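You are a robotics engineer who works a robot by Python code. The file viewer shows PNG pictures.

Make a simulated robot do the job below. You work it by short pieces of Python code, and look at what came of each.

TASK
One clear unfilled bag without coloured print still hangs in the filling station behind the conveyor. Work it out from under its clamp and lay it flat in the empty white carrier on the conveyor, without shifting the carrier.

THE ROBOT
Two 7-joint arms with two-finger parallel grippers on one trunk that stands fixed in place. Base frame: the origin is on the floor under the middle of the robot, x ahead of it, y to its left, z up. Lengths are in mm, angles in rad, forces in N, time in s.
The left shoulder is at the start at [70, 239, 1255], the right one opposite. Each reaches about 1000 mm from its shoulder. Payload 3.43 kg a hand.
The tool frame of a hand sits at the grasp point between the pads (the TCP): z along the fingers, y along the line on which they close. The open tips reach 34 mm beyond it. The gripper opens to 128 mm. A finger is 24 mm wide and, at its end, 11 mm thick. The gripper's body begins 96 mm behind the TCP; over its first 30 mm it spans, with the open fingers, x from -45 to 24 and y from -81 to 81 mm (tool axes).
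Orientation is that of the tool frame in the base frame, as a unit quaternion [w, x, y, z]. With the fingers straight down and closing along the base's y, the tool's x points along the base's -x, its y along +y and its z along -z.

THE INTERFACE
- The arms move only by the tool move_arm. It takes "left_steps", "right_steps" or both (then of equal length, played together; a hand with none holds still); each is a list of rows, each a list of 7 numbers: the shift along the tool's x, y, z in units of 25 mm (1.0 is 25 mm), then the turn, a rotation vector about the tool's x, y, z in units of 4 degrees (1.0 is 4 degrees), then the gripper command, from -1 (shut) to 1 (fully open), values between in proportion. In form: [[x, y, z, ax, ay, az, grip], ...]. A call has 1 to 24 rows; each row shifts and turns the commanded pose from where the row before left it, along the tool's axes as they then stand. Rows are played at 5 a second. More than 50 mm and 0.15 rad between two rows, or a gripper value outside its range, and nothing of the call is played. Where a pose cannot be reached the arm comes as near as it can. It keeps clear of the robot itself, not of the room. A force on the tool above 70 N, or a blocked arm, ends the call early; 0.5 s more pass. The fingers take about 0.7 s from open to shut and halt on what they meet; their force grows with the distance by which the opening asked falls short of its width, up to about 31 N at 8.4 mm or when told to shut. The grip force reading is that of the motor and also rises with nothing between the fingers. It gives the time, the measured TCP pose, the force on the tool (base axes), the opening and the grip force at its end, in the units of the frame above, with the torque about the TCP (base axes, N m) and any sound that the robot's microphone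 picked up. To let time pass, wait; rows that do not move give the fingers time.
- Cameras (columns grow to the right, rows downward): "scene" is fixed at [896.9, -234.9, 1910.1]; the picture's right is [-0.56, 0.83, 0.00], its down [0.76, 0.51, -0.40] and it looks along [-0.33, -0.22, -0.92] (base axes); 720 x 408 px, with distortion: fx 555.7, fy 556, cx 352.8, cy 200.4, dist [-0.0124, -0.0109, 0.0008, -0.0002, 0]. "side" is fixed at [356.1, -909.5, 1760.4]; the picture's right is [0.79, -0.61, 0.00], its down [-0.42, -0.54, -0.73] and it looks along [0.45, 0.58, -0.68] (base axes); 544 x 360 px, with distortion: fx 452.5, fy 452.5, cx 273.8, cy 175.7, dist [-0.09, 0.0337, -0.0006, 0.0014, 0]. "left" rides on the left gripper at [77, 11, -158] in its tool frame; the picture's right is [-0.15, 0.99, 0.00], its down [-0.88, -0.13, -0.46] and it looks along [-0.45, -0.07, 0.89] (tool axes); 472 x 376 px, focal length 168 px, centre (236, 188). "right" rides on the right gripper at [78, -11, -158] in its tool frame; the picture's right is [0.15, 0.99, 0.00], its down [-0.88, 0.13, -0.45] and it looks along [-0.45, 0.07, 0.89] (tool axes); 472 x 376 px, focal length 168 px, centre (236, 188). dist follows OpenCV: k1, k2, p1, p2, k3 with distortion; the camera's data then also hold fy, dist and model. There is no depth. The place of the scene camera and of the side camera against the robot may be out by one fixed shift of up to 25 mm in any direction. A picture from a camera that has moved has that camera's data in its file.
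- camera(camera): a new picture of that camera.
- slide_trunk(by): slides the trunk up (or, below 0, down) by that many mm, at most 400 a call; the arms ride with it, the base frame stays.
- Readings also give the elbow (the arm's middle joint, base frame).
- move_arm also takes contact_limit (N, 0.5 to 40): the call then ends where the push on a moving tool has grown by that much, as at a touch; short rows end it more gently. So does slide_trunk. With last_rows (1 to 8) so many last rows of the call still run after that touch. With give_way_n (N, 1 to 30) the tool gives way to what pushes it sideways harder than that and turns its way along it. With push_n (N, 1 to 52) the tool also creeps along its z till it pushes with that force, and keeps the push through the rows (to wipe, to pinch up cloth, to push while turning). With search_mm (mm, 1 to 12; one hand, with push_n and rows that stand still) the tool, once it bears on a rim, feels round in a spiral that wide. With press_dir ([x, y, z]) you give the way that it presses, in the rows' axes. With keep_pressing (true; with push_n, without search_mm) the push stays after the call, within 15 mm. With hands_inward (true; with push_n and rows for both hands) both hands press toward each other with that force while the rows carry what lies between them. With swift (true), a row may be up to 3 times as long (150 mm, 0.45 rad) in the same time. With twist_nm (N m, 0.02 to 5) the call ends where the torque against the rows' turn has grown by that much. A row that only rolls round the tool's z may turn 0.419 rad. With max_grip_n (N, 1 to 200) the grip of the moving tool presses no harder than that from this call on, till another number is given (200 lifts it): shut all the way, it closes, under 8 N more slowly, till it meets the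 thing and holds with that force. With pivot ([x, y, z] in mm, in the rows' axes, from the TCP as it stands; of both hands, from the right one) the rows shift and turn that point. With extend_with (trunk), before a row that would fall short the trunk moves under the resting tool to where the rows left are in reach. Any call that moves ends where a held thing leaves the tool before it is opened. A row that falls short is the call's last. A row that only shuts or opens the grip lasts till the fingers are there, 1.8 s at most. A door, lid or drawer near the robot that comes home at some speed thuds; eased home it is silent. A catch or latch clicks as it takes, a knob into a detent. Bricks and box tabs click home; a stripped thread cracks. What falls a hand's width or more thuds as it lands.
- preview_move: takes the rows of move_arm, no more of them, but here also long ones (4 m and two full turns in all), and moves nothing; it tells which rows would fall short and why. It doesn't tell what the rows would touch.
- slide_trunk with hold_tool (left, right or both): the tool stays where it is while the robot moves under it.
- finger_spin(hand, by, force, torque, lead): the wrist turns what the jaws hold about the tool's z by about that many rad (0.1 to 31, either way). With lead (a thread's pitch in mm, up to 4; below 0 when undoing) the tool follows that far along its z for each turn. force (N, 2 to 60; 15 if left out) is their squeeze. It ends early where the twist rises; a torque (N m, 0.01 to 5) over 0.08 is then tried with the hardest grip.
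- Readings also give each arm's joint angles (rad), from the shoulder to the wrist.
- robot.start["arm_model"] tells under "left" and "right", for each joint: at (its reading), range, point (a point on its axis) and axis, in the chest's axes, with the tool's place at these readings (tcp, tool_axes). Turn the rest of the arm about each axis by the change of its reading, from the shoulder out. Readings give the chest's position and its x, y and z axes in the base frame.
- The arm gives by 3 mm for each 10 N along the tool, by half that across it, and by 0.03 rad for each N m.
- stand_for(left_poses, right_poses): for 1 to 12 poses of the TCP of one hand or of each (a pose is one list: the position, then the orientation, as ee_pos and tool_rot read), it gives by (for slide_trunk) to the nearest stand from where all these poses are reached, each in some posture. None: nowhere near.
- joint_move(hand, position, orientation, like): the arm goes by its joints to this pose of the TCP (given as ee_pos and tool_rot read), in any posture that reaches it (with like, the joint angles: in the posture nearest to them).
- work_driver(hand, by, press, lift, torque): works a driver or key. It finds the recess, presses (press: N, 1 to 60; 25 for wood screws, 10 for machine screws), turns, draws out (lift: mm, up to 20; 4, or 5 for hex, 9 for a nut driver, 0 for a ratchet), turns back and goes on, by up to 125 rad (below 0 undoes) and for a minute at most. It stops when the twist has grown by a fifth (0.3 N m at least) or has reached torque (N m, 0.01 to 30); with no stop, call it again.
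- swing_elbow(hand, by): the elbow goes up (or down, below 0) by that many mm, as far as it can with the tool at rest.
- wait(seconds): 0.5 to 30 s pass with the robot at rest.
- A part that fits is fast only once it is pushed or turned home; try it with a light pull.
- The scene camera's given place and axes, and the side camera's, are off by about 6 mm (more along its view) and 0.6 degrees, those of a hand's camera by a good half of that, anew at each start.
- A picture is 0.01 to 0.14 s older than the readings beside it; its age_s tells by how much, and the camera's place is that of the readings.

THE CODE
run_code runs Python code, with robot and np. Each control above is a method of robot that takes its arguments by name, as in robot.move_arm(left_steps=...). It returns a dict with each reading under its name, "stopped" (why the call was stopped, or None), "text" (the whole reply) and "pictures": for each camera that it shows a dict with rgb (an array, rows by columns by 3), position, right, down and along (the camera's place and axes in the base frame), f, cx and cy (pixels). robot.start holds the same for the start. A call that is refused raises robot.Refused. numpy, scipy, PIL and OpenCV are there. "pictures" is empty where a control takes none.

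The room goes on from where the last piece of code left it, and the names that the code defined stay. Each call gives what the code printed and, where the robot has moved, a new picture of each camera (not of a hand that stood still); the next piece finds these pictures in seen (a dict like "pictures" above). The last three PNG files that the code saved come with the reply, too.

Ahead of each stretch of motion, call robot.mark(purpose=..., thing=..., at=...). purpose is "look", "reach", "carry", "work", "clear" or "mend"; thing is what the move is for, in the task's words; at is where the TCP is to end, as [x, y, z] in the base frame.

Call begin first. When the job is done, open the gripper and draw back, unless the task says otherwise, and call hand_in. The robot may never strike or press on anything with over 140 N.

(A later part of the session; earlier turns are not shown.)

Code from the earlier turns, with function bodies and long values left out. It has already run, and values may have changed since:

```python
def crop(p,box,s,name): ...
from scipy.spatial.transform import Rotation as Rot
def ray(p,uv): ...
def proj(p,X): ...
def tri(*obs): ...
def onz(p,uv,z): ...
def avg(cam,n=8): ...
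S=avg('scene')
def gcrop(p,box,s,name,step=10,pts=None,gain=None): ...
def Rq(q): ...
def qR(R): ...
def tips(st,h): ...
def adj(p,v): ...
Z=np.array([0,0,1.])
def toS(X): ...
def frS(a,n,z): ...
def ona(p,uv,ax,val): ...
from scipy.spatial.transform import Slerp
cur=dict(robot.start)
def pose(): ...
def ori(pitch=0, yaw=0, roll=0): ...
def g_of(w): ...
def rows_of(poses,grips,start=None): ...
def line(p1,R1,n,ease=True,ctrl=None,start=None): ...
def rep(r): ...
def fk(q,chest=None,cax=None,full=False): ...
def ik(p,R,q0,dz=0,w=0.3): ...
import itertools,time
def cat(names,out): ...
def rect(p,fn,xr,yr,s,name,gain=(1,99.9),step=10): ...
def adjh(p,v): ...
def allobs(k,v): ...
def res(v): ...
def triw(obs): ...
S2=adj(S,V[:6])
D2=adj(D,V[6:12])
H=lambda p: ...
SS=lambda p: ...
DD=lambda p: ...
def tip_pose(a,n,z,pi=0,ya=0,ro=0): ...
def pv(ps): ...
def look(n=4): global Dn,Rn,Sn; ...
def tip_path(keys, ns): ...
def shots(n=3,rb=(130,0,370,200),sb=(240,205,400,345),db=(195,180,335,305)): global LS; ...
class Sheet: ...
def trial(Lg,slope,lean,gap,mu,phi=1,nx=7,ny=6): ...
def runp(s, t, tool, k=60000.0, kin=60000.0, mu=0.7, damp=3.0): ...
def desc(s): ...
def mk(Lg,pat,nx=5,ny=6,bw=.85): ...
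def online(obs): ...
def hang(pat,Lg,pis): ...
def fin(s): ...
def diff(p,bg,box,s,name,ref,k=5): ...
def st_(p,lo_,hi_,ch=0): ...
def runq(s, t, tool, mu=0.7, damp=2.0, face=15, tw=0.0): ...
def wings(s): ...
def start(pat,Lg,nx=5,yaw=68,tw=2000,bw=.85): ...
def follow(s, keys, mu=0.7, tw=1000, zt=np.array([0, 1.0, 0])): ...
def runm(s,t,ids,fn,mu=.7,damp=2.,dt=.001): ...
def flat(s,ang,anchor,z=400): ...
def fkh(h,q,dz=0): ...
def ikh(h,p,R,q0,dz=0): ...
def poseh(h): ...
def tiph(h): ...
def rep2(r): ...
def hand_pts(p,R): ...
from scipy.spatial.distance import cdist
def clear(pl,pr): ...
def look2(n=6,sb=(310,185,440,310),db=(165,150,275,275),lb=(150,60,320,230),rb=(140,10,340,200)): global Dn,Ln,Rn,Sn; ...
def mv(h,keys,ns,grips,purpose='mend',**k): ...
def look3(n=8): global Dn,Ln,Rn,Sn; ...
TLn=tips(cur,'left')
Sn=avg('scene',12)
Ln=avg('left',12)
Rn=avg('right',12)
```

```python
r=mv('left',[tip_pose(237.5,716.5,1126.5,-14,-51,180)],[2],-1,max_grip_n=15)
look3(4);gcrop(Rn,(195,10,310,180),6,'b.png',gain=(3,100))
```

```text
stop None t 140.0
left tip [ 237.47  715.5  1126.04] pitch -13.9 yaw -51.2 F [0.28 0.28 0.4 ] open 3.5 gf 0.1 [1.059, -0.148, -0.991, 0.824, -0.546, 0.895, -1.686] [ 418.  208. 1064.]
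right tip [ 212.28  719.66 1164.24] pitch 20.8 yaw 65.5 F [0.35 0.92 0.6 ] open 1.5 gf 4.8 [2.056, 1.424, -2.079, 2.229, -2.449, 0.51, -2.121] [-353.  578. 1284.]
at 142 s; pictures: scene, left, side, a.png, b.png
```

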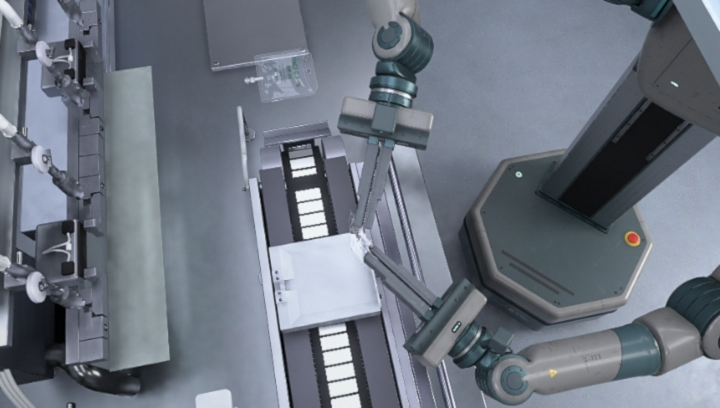

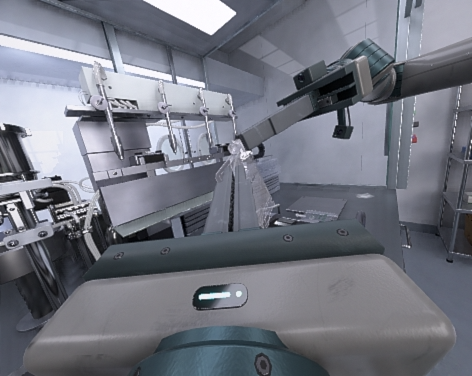

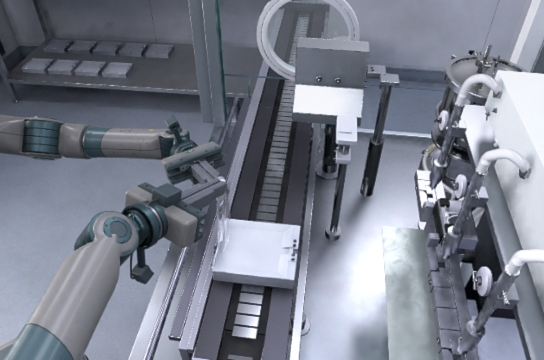

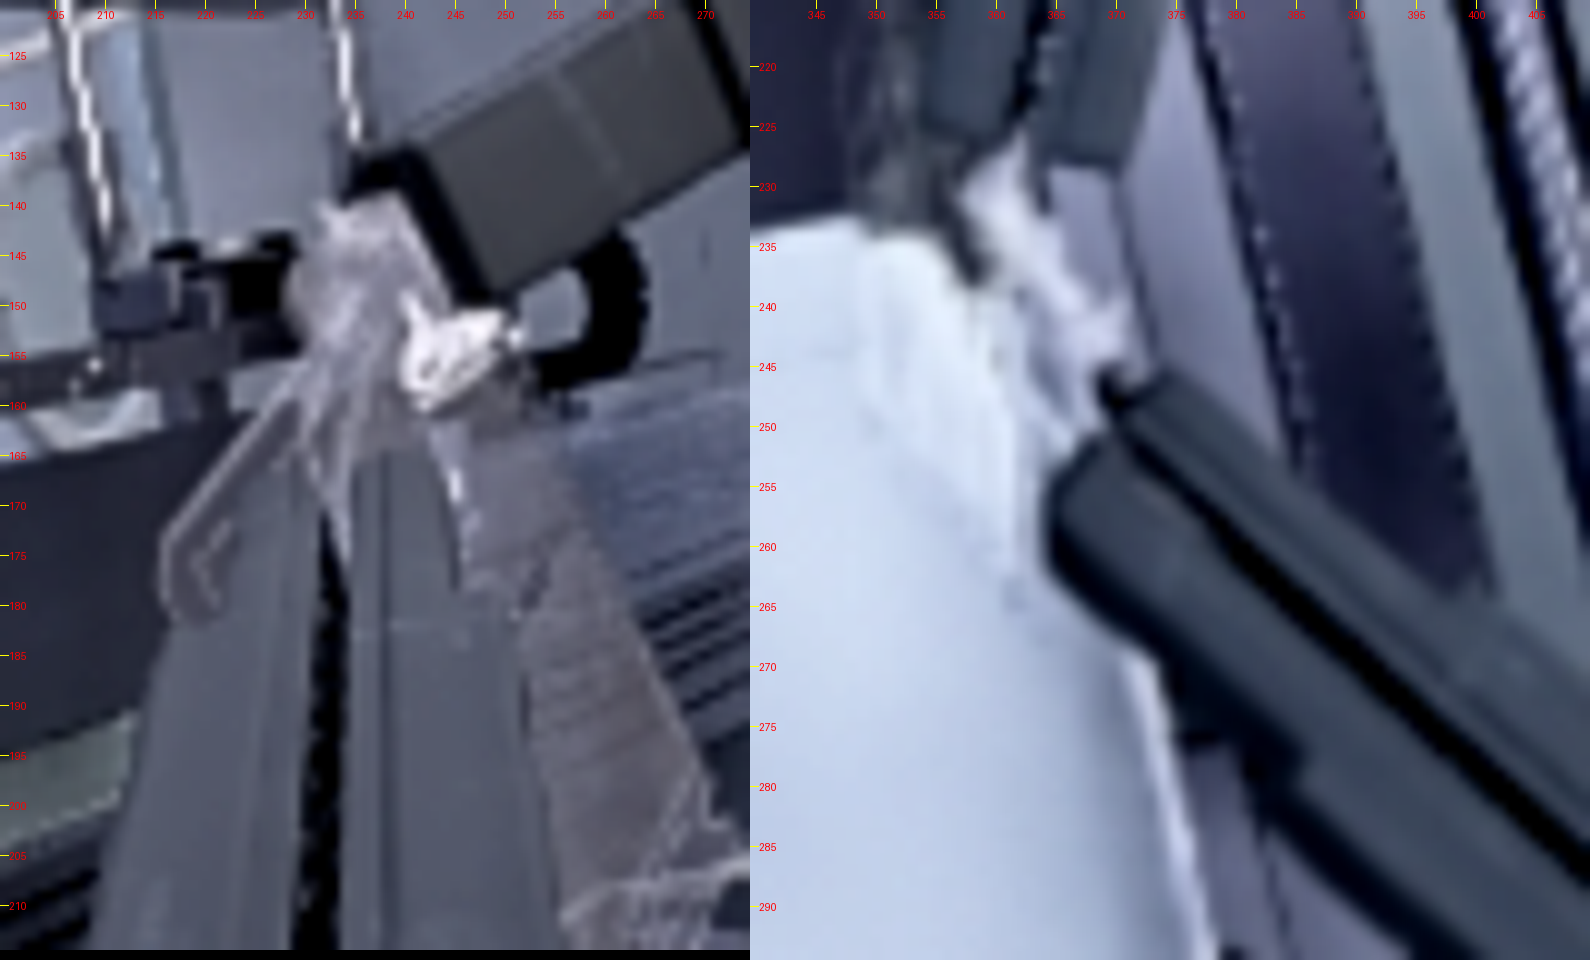

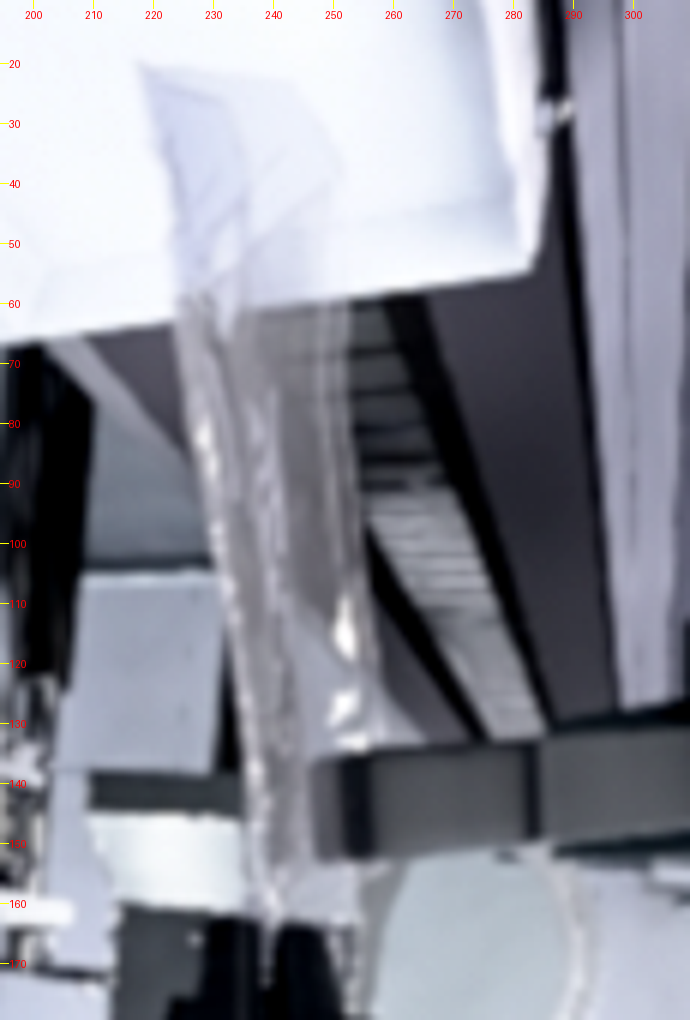

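```python
r=robot.move_arm(left_steps=[[0,0,0,0,0,0,-1]]);rep2(r)
Pp=np.array([213,720,1165.])
def lkey(t,pe=62,ye=-36):
    pi=-14+(pe+14)*t;ya=-51.2+(ye+51.2)*t;an=np.radians(-60.7+pi+14);az=np.radians(-90-ya)
    o=np.array([np.cos(az),np.sin(az),0]);y=np.array([-np.sin(az),np.cos(az),0]);rad=44.7-.7*t
    return tip_pose(*(Pp+rad*np.cos(an)*o+[0,0,rad*np.sin(an)]+(11.8-8*t)*y),pi,ya,180)
print(toS(lkey(0)[0]+34*lkey(0)[1][:,2]))
n=18;ts=np.arange(1,n+1)/n;ts=.6*ts+.4*(3*ts**2-2*ts**3)
pl=[lkey(t) for t in ts];rl=rows_of(pl,[-1]*n,poseh('left'));t=robot.preview_move(left_steps=rl)['text'];print(t,clear(pl,[poseh('right')]*n))
assert 'every' in t and r['left_gripper_force']>3
robot.mark(purpose="mend",thing="clear unfilled bag",at=[float(x) for x in pl[-1][0]])
r=robot.move_arm(left_steps=rl);rep2(r)
time.sleep(1);look2(2,sb=(290,160,420,290),db=(165,140,285,275),lb=(130,20,340,230),rb=(130,0,340,200))
```

```text
stop None t 142.1
left tip [ 237.25  715.58 1126.28] pitch -13.8 yaw -51.2 F [ 0.64 -0.64  0.4 ] open 1.8 gf 16.1 [1.061, -0.148, -0.991, 0.826, -0.548, 0.895, -1.682] [ 420.  210. 1067.]
right tip [ 212.25  719.65 1164.06] pitch 20.9 yaw 65.5 F [-0.14  0.14 -0.6 ] open 1.5 gf 4.2 [2.056, 1.424, -2.079, 2.229, -2.449, 0.51, -2.121] [-353.  578. 1284.]
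[ 237.44  715.49 1126.02]
every row is in reach [15, 14, 13, 12, 12, 12, 12, 14, 15, 17, 19, 20, 20, 20, 20, 20, 19, 18]
stop None t 146.2
left tip [ 240.75  687.84 1176.82] pitch 61.5 yaw -36.4 F [-0.99  0.71  0.  ] open 1.7 gf 15.9 [2.012, -0.274, -1.923, 0.866, -0.74, 1.054, -0.433] [ 375.  242. 1418.]
right tip [ 211.71  720.17 1163.66] pitch 20.7 yaw 65.7 F [-0.14  0.28  1.  ] open 1.6 gf 5.3 [2.058, 1.424, -2.077, 2.229, -2.442, 0.513, -2.124] [-355.  580. 1282.]
at 149 s; pictures: scene, left, side, a.png, b.png
```

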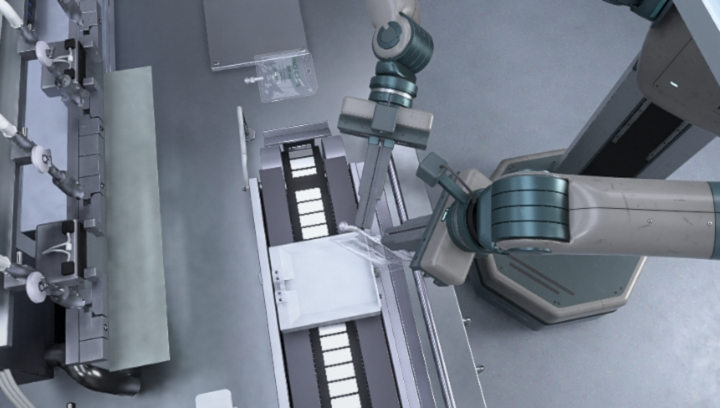

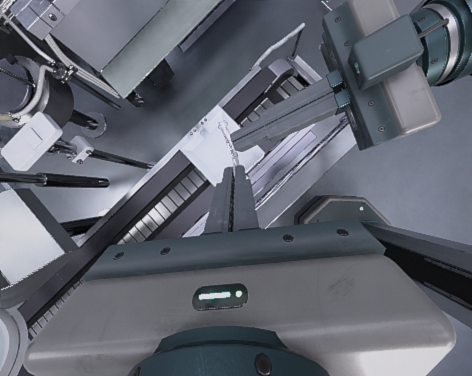

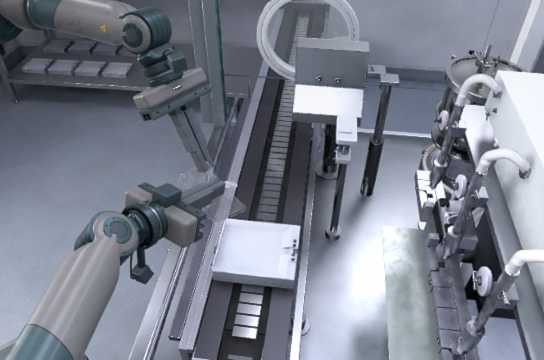

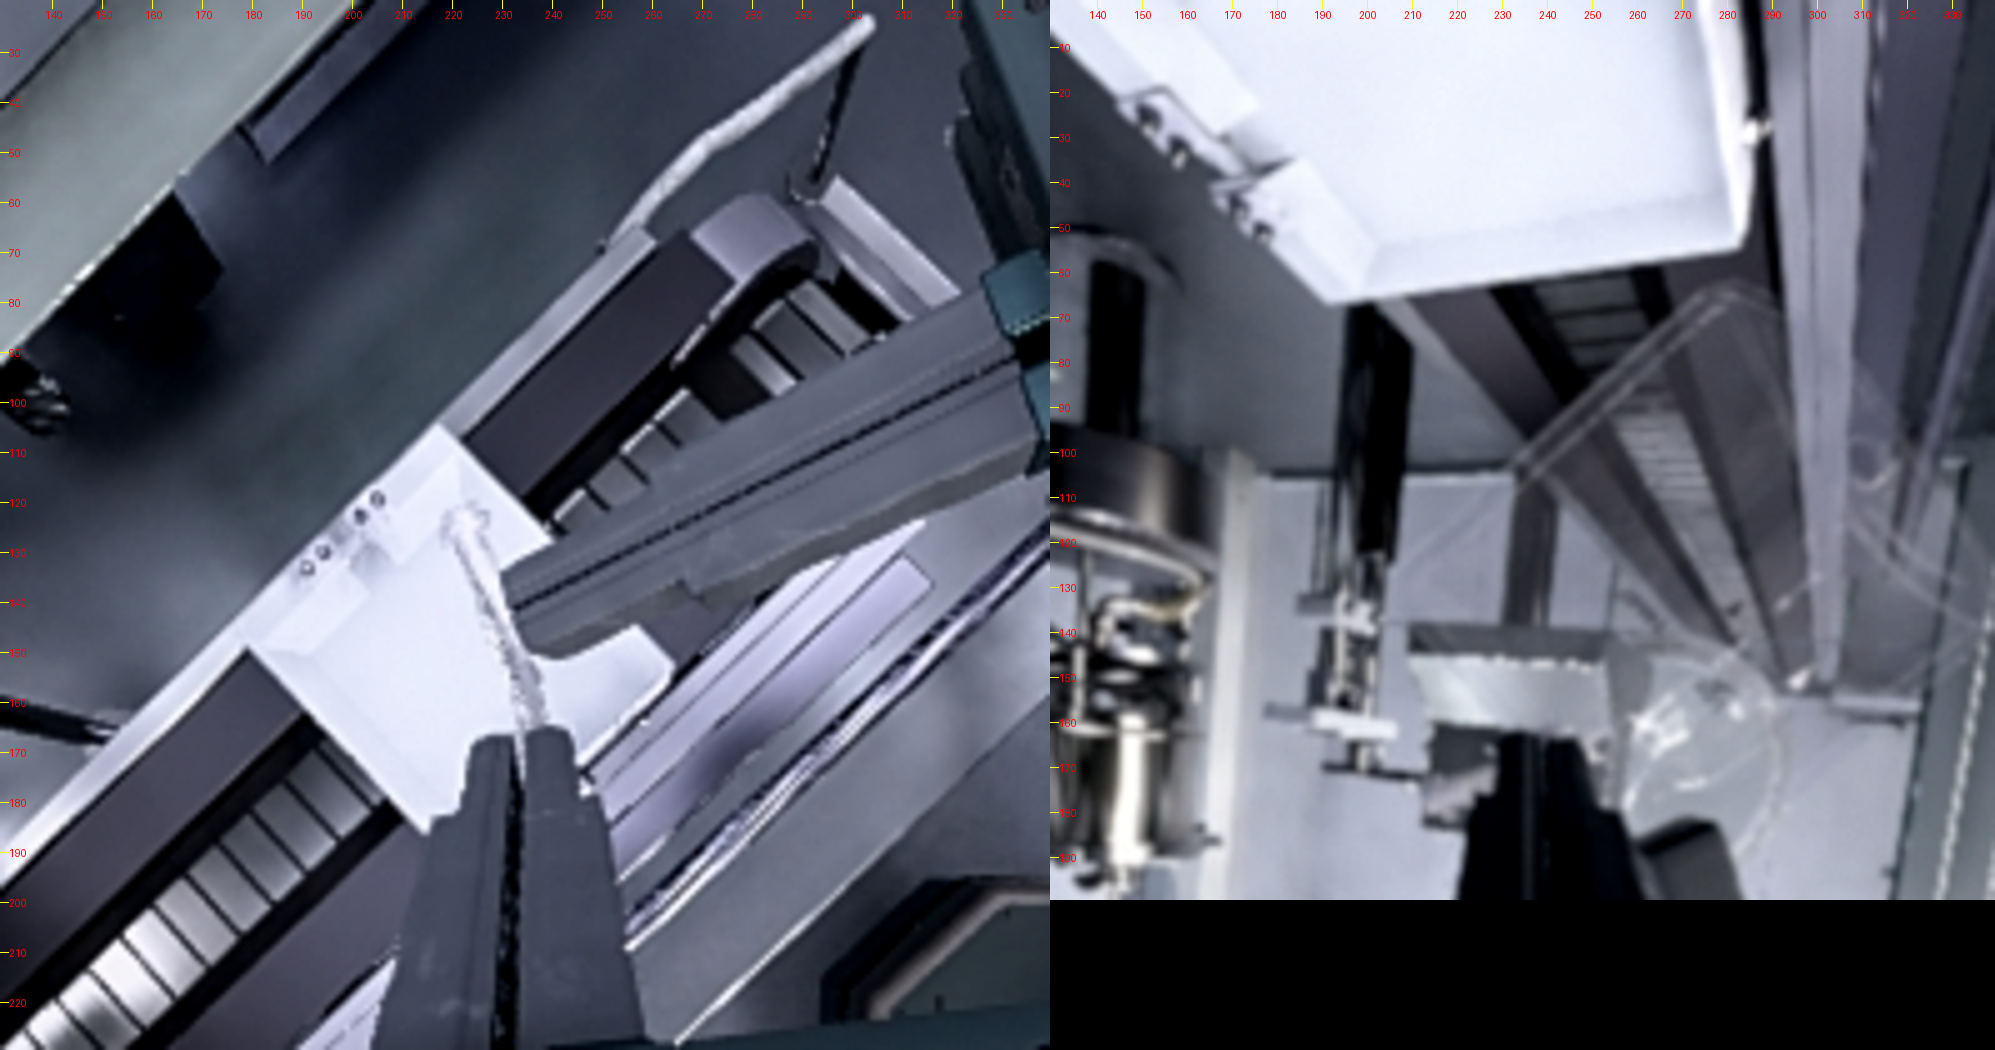

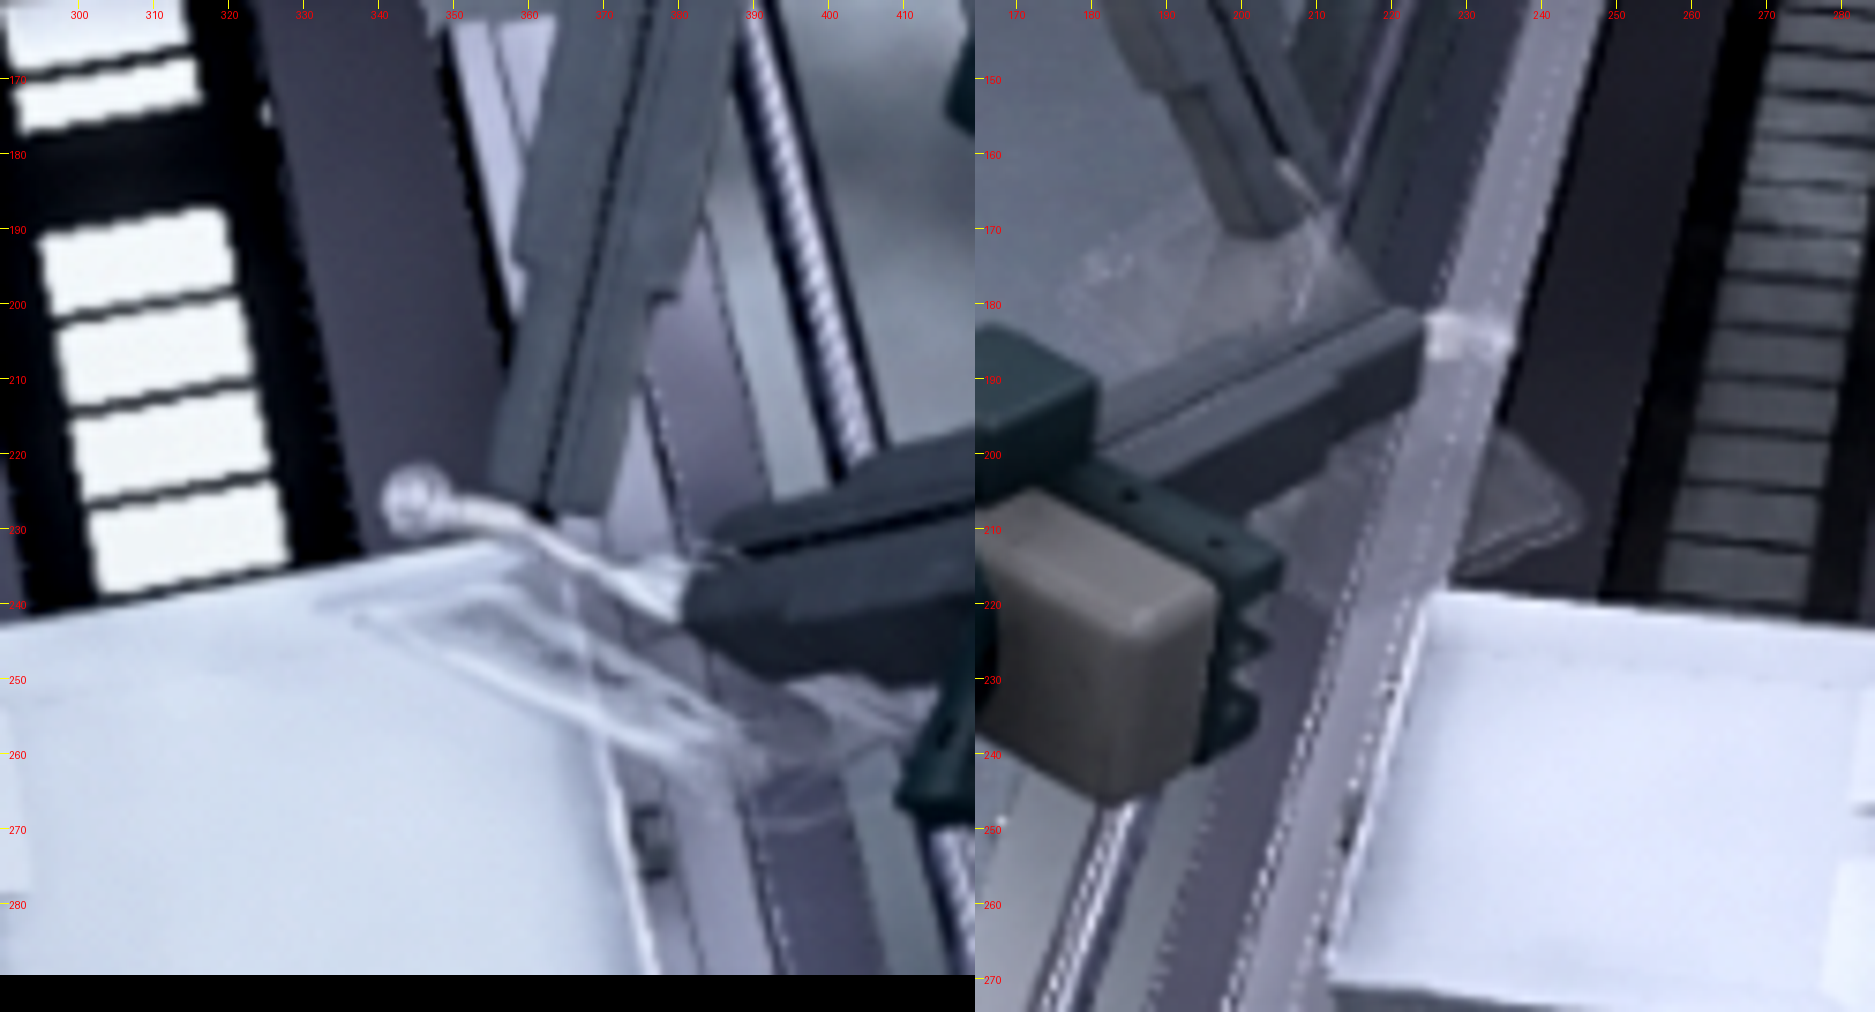

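```python
look2(8,sb=(300,190,430,290),db=(165,150,265,245),lb=(180,90,300,200),rb=(180,50,360,220))
Hn=H(Rn);BP={}
for nm,ob in {'A':[(S2,(331,239.5)),(D2,(246.5,208)),(Hn,(203,130))],'port':[(S2,(344.5,226)),(D2,(235,185.5)),(Ln,(222.5,124))],'lowA':[(S2,(386,267)),(Hn,(279,62))],'hole':[(Hn,(311,102)),(S2,(398,264))]}.items():
    X,e=triw(ob);BP[nm]=X;print(nm,toS(X),e,proj(D2,X))
print(tiph('left'),tiph('right'))
```

```text
A [ 203.99  768.2  1114.78] [array([-2.1, -0. ]), array([-1. ,  0.9]), array([1.7, 0.6])] [[245.52 208.86]]
port [ 208.64  747.03 1170.33] [array([-1.4,  0.7]), array([-1.6, -0.4]), array([ 0.4, -0. ])] [[233.37 185.13]]
lowA [ 236.04  687.61 1025.49] [array([-3.7, -0.1]), array([4.4, 0.4])] [[212.25 223.28]]
hole [ 248.    658.05 1066.21] [array([-6.8, -0.8]), array([ 5.8, -0.9])] [[197.88 204.54]]
[ 240.75  687.84 1176.82] [ 211.71  720.17 1163.66]
at 150 s; pictures: a.png, b.png
```

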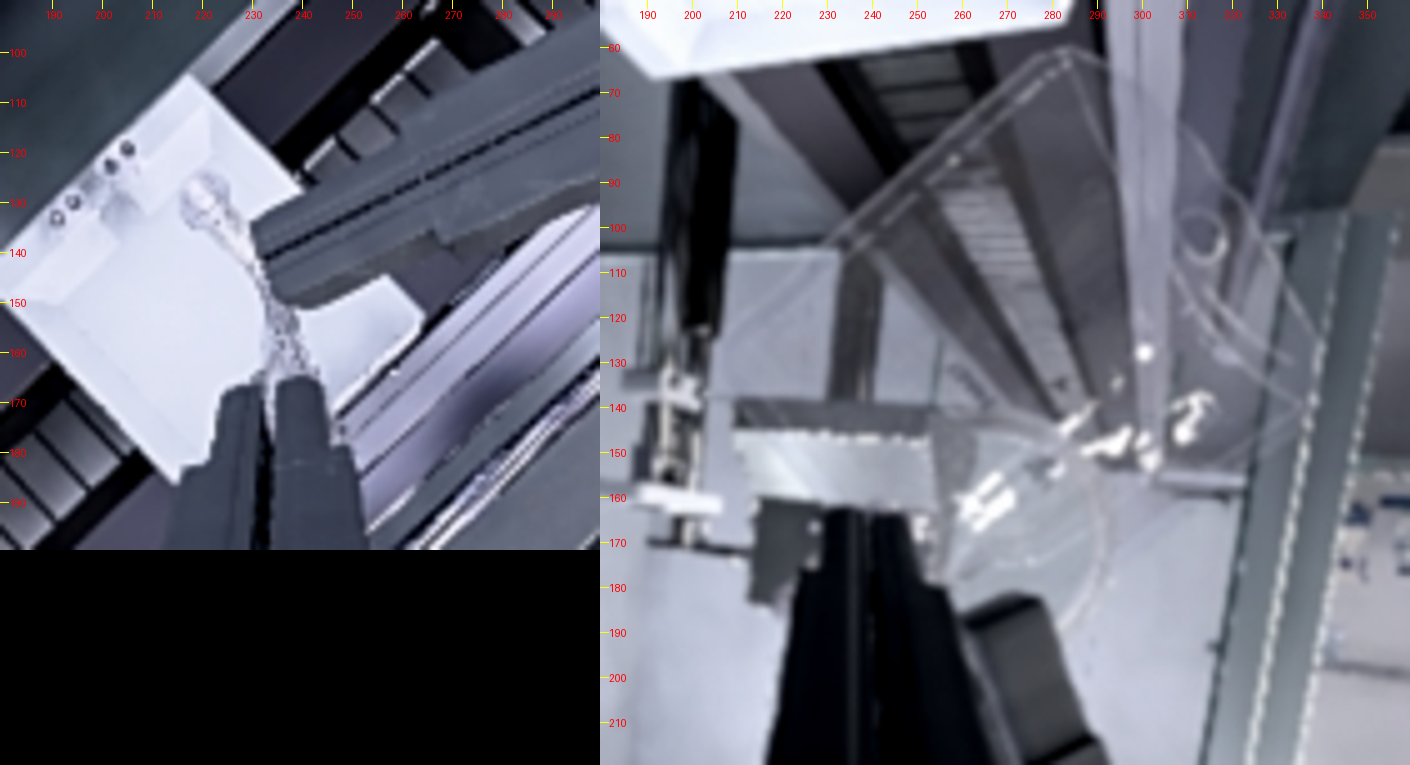

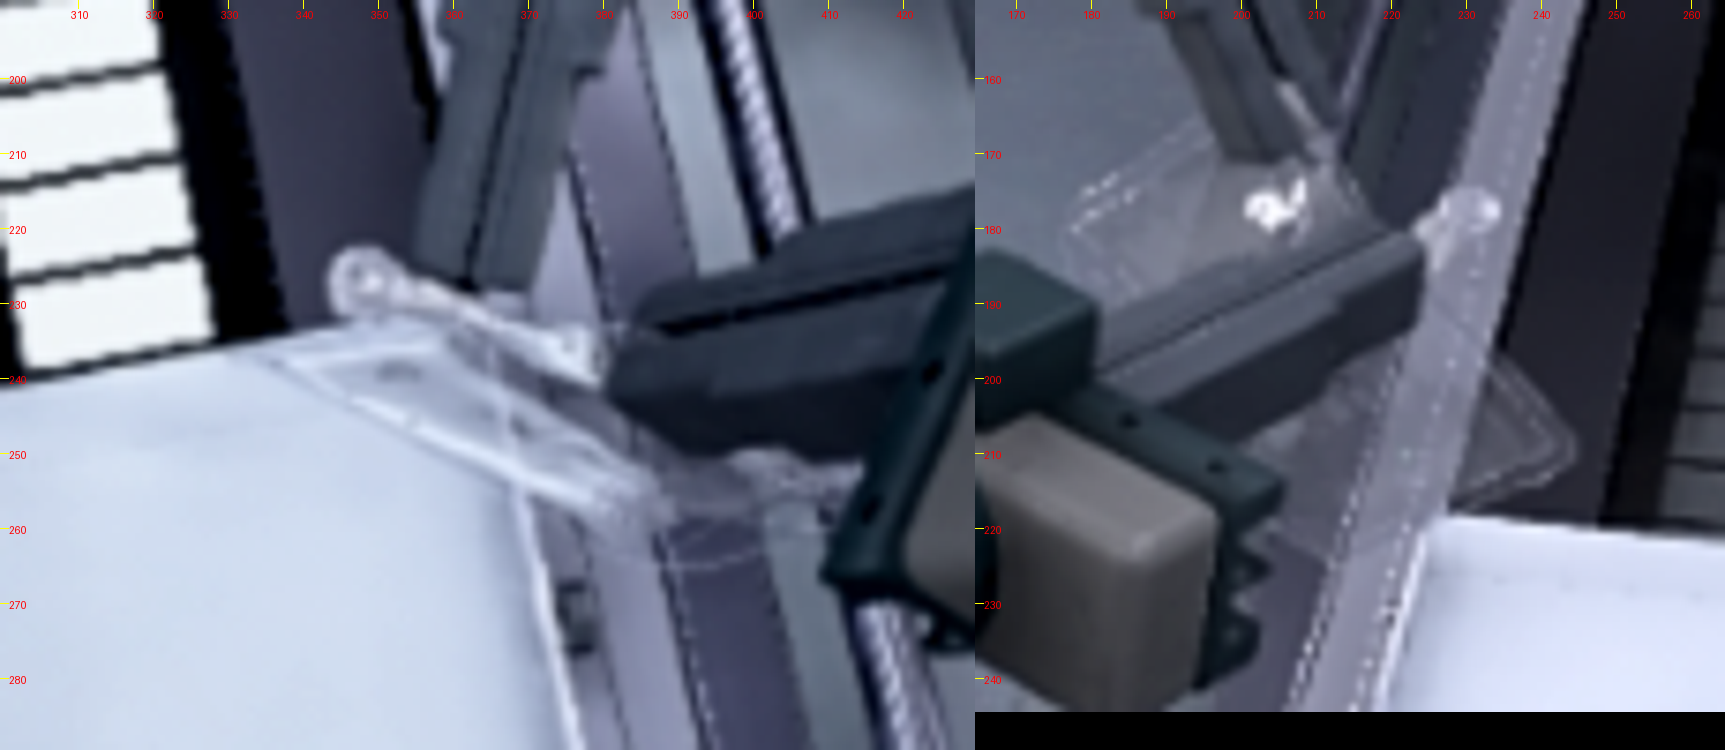

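```python
Rg=ori(129,-36);u=-Rg[:,2];Pc=frS(215,723,1155)
p0_,R0_=poseh('right');t0_=p0_+34*R0_[:,2]
t1=t0_-22*R0_[:,2]+[0,0,5];t2=Pc+50*u;tc=(t1+t2)/2+frS(-22,0,12)
sl=Slerp([0,1],Rot.from_matrix([R0_,Rg]));print(np.degrees(Rot.from_matrix(R0_.T@Rg).magnitude()))
pr=[];n=24
for i in range(1,n+1):
    if i<=3:tp=t0_+(t1-t0_)*(0,.15,.55,1)[i];R=R0_ if i<3 else sl(.01).as_matrix()
    else:
        t=(i-3)/(n-3);t=.8*t+.2*(3*t*t-2*t**3);tp=(1-t)**2*t1+2*t*(1-t)*tc+t*t*t2;R=sl(min(1,.01+.99*t)).as_matrix()
    pr.append((tp-34*R[:,2],R))
gr=[g_of(8),g_of(12)]+list(np.linspace(g_of(16),g_of(40),4))+[g_of(40)]*18
rr=rows_of(pr,gr,poseh('right'));print(np.linalg.norm(np.array(rr)[:,3:6],axis=1).max()*np.radians(4))
print(robot.preview_move(right_steps=rr)['text']);g_=(Pc-22*u-34*Rg[:,2],Rg)
print(clear([poseh('left')]*(n+1),pr+[g_]))
body=lambda p,R:hand_pts(p,R)[16:]
print([int(cdist(body(*poseh('left')),body(*b)).min()) for b in pr+[g_]])
q=np.array(cur['right_joint angles'])
for i,(p,R) in enumerate(pr+[g_]):
    q,e=ikh('right',p,R,q);pp=fkh('right',q)[2]
    if i%3==0:print(q,round(e,1),toS(pp[3]).round(),toS(pp[5]).round())
print(robot.preview_move(right_steps=rows_of(pr[2::3]+[g_,tip_pose(222,712,1100,90,-90),tip_pose(222,825,982,90,-90),tip_pose(222,860,995,90,-90)],[0]*12,poseh('right')))['text'])
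```

```text
135.66439836067815
0.12276153488254697
every row is in reach
[19, 13, 13, 17, 19, 19, 19, 20, 22, 25, 28, 31, 35, 39, 37, 47, 51, 53, 54, 54, 55, 56, 57, 58, 32]
[64, 66, 67, 55, 44, 38, 39, 36, 38, 30, 33, 47, 45, 39, 37, 49, 65, 62, 59, 64, 76, 91, 100, 110, 76]
[ 2.06  1.43 -2.08  2.22 -2.43  0.5  -2.14] 0.0 [-357.  579. 1281.] [ -21.  615. 1261.]
[ 2.13  1.45 -2.06  2.25 -2.22  0.62 -2.2 ] 0.0 [-367.  572. 1282.] [ -30.  607. 1290.]
[ 2.21  1.38 -2.03  2.19 -1.93  0.82 -2.11] 0.0 [-345.  584. 1308.] [  -9.  615. 1337.]
[ 2.25  1.28 -2.01  2.05 -1.64  0.99 -2.01] 0.0 [-314.  595. 1338.] [  18.  642. 1383.]
[ 2.25  1.17 -2.    1.84 -1.36  1.14 -1.93] 0.0 [-278.  605. 1365.] [  46.  686. 1419.]
[ 2.21  1.07 -2.    1.59 -1.11  1.3  -1.85] 0.0 [-238.  614. 1381.] [  70.  743. 1437.]
[ 2.14  0.97 -2.    1.33 -0.89  1.46 -1.77] 0.0 [-195.  623. 1385.] [  87.  803. 1436.]
[ 2.05  0.89 -2.    1.08 -0.71  1.61 -1.68] 0.0 [-153.  631. 1377.] [  95.  857. 1420.]
[ 1.95  0.88 -2.01  1.14 -0.62  1.51 -1.55] 0.0 [-142.  640. 1349.] [ 123.  849. 1348.]
every row is in reach
at 150 s; pictures: scene, side
```

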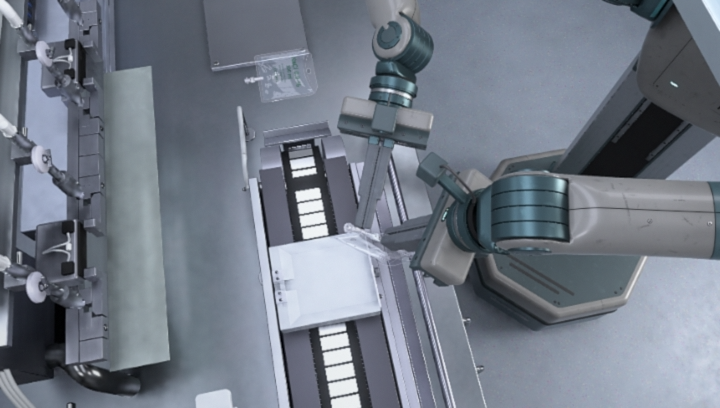

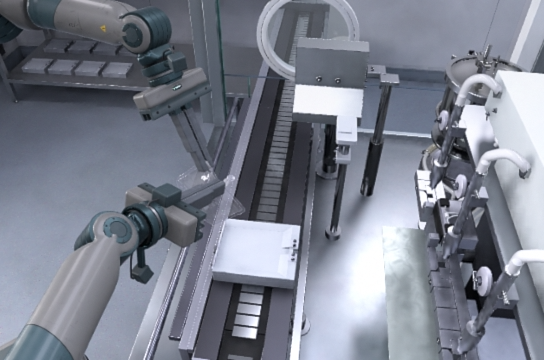

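```python
def boxpts(x,y,z,s=9):
    g=np.array(np.meshgrid(*[np.linspace(a,b,max(2,int((b-a)/s)+1)) for a,b in(x,y,z)])).reshape(3,-1).T;return g
HP=np.vstack([boxpts((-12,12),(-35,35),(-96,-20)),boxpts((-45,26),(-85,85),(-165,-96)),boxpts((60,102),(-28,28),(-195,-150)),boxpts((-80,-45),(-22,22),(-185,-130)),boxpts((-42,42),(-42,42),(-280,-165))])
from scipy.spatial import cKDTree
def clear2(a,b):return int(cKDTree(a[0]+HP@a[1].T).query(b[0]+HP@b[1].T)[0].min())
tc=(t1+t2)/2+frS(-40,8,8);pr=[]
for i in range(1,n+1):
    if i<=3:tp=t0_+(t1-t0_)*(0,.1,.5,1)[i];R=R0_
    else:
        t=(i-3)/(n-3);t=.8*t+.2*(3*t*t-2*t**3);tp=(1-t)**2*t1+2*t*(1-t)*tc+t*t*t2
        R=Rot.from_rotvec(np.cross(Z,frS(-.85,.53,0))*np.radians(13)*np.sin(np.pi*t)).as_matrix()@sl(min(1,t)).as_matrix()
    pr.append((tp-34*R[:,2],R))
gr=[g_of(8),g_of(10),g_of(12)]+list(np.linspace(g_of(14),g_of(40),12))+[g_of(40)]*9
rr=rows_of(pr,gr,poseh('right'));mx=np.linalg.norm(np.array(rr)[:,3:6],axis=1).max()*np.radians(4)
t=robot.preview_move(right_steps=rr)['text'];cl=[clear2(poseh('left'),b) for b in pr+[g_]];print(mx,t,cl)
assert 'every' in t and mx<.15 and min(cl[4:-1])>25
robot.mark(purpose="mend",thing="clear unfilled bag",at=[float(x) for x in pr[-1][0]])
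r=robot.move_arm(right_steps=rr);rep2(r)
look2(4,sb=(300,190,430,290),db=(165,130,275,245),lb=(170,80,300,200),rb=(170,60,310,220))
```

```text
0.12669839747309738 every row is in reach [53, 56, 60, 60, 60, 60, 64, 67, 68, 68, 72, 78, 82, 81, 82, 87, 95, 101, 94, 92, 95, 101, 105, 110, 76]
stop None t 155.3
left tip [ 240.76  687.69 1176.85] pitch 61.4 yaw -36.8 F [ 0.07  0.07 -0.2 ] open 1.7 gf 15.9 [2.014, -0.272, -1.925, 0.874, -0.742, 1.047, -0.428] [ 375.  243. 1416.]
right tip [ 198.59  748.24 1194.74] pitch 51.4 yaw 144.5 F [-0.07  0.07  0.2 ] open 41.2 gf 0.1 [2.035, 0.831, -2.075, 0.946, -0.564, 1.688, -1.623] [-129.  628. 1381.]
at 155 s; pictures: scene, right, side, a.png, b.png
```

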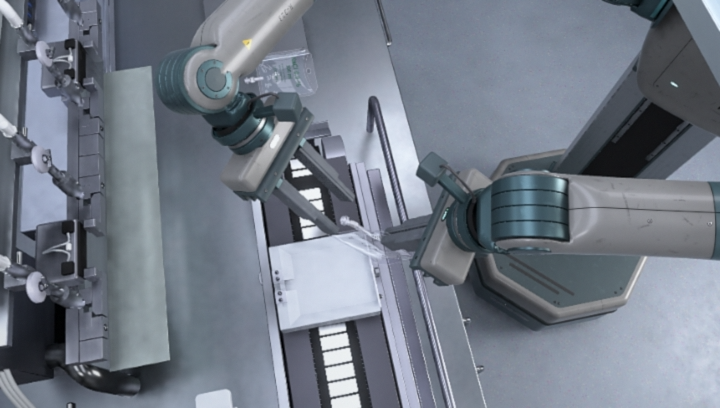

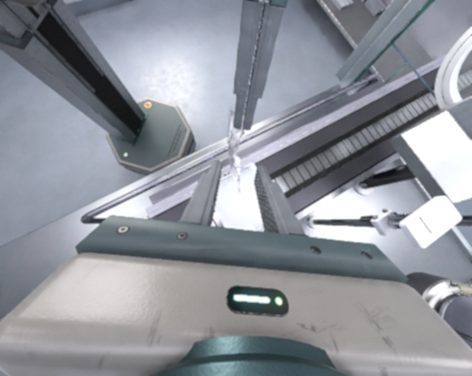

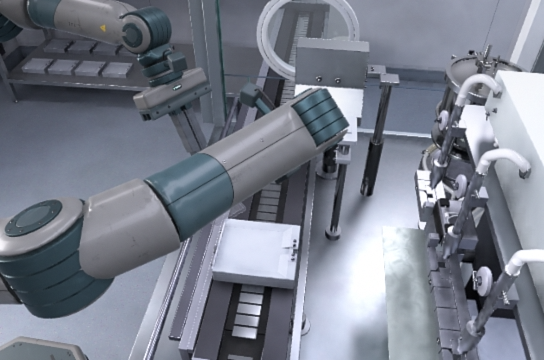

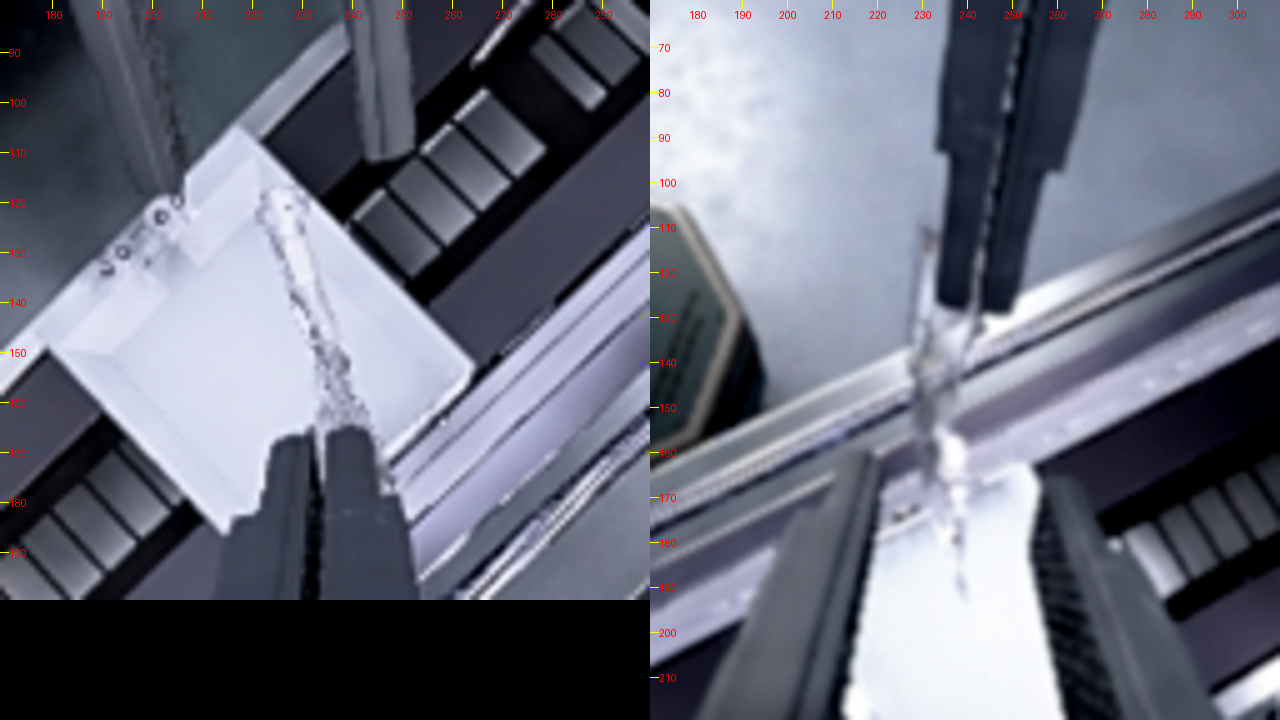

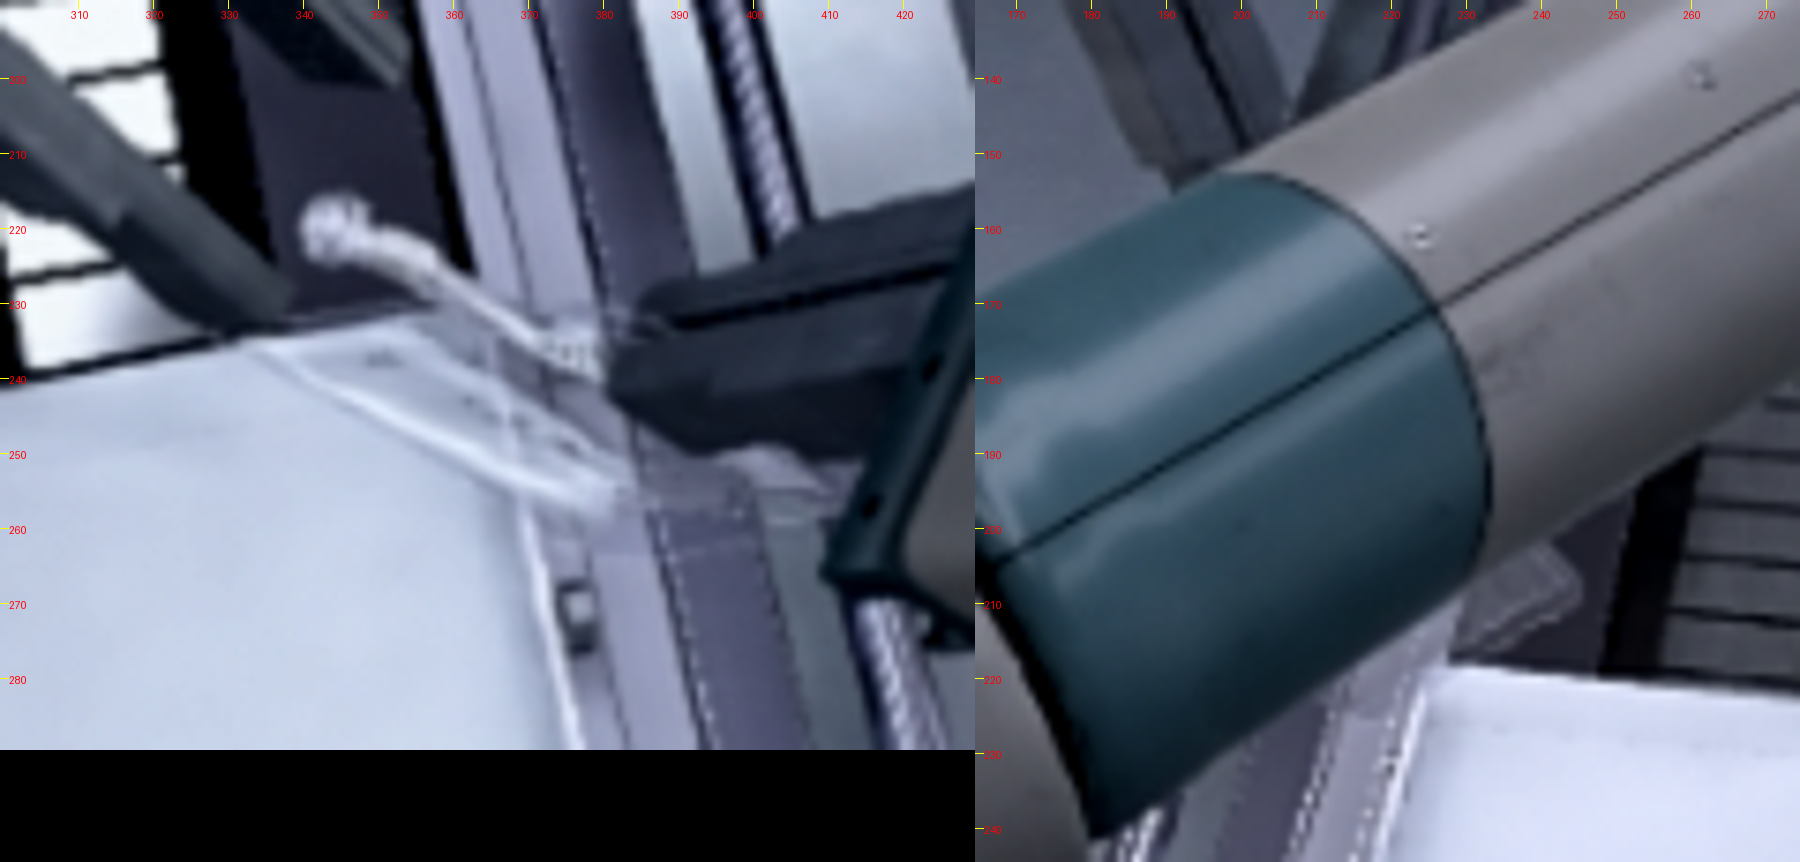

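```python
Hn=H(Rn)
for nm,ob in {'A':[(S2,(331,235)),(D2,(245.5,209)),(Hn,(239,194))],'port':[(S2,(344,219.5)),(Hn,(236.5,161)),(Ln,(226,122))]}.items():
    X,e=triw(ob);BP[nm]=X;print(nm,toS(X),e)
p,R=poseh('right');print('in tool',{k:R.T@(BP[k]-p)-[0,0,34] for k in('A','port')},R.T@(frS(*tiph('left'))-p)-[0,0,34])
```

```text
A [ 199.24  766.36 1118.92] [array([-1.6,  0.4]), array([-1.5,  0.1]), array([-0.1, -0.6])]
port [ 206.45  739.22 1191.  ] [array([ 4.2, -0.6]), array([2.2, 2.6]), array([ 0.1, -1.5])]
in tool {'A': array([-58.49,  11.42,  50.26]), 'port': array([ 6.97,  1.12, 10.36])} [46.46 -1.16 60.04]
at 155 s; pictures: none, as the robot has not moved
```

```python
p,R=poseh('right')
r=mv('right',[(p+R@np.array([2.5,2,63]),R)],[7],list(np.linspace(g_of(38),g_of(26),7)))
look2(2,sb=(300,190,430,290),db=(165,130,275,245),lb=(170,80,300,200),rb=(170,60,310,220))
```

```text
stop None t 157.6
left tip [ 240.83  687.62 1176.85] pitch 61.4 yaw -36.8 F [-0.07 -0.07  0.5 ] open 1.7 gf 15.7 [2.012, -0.272, -1.925, 0.874, -0.742, 1.047, -0.428] [ 375.  243. 1416.]
right tip [ 224.    716.38 1146.22] pitch 51.4 yaw 144.1 F [-1.7  -0.71  0.1 ] open 25.0 gf 0.1 [2.005, 0.864, -2.091, 1.143, -0.574, 1.508, -1.574] [-141.  635. 1368.]
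at 158 s; pictures: scene, right, side, a.png, b.png
```

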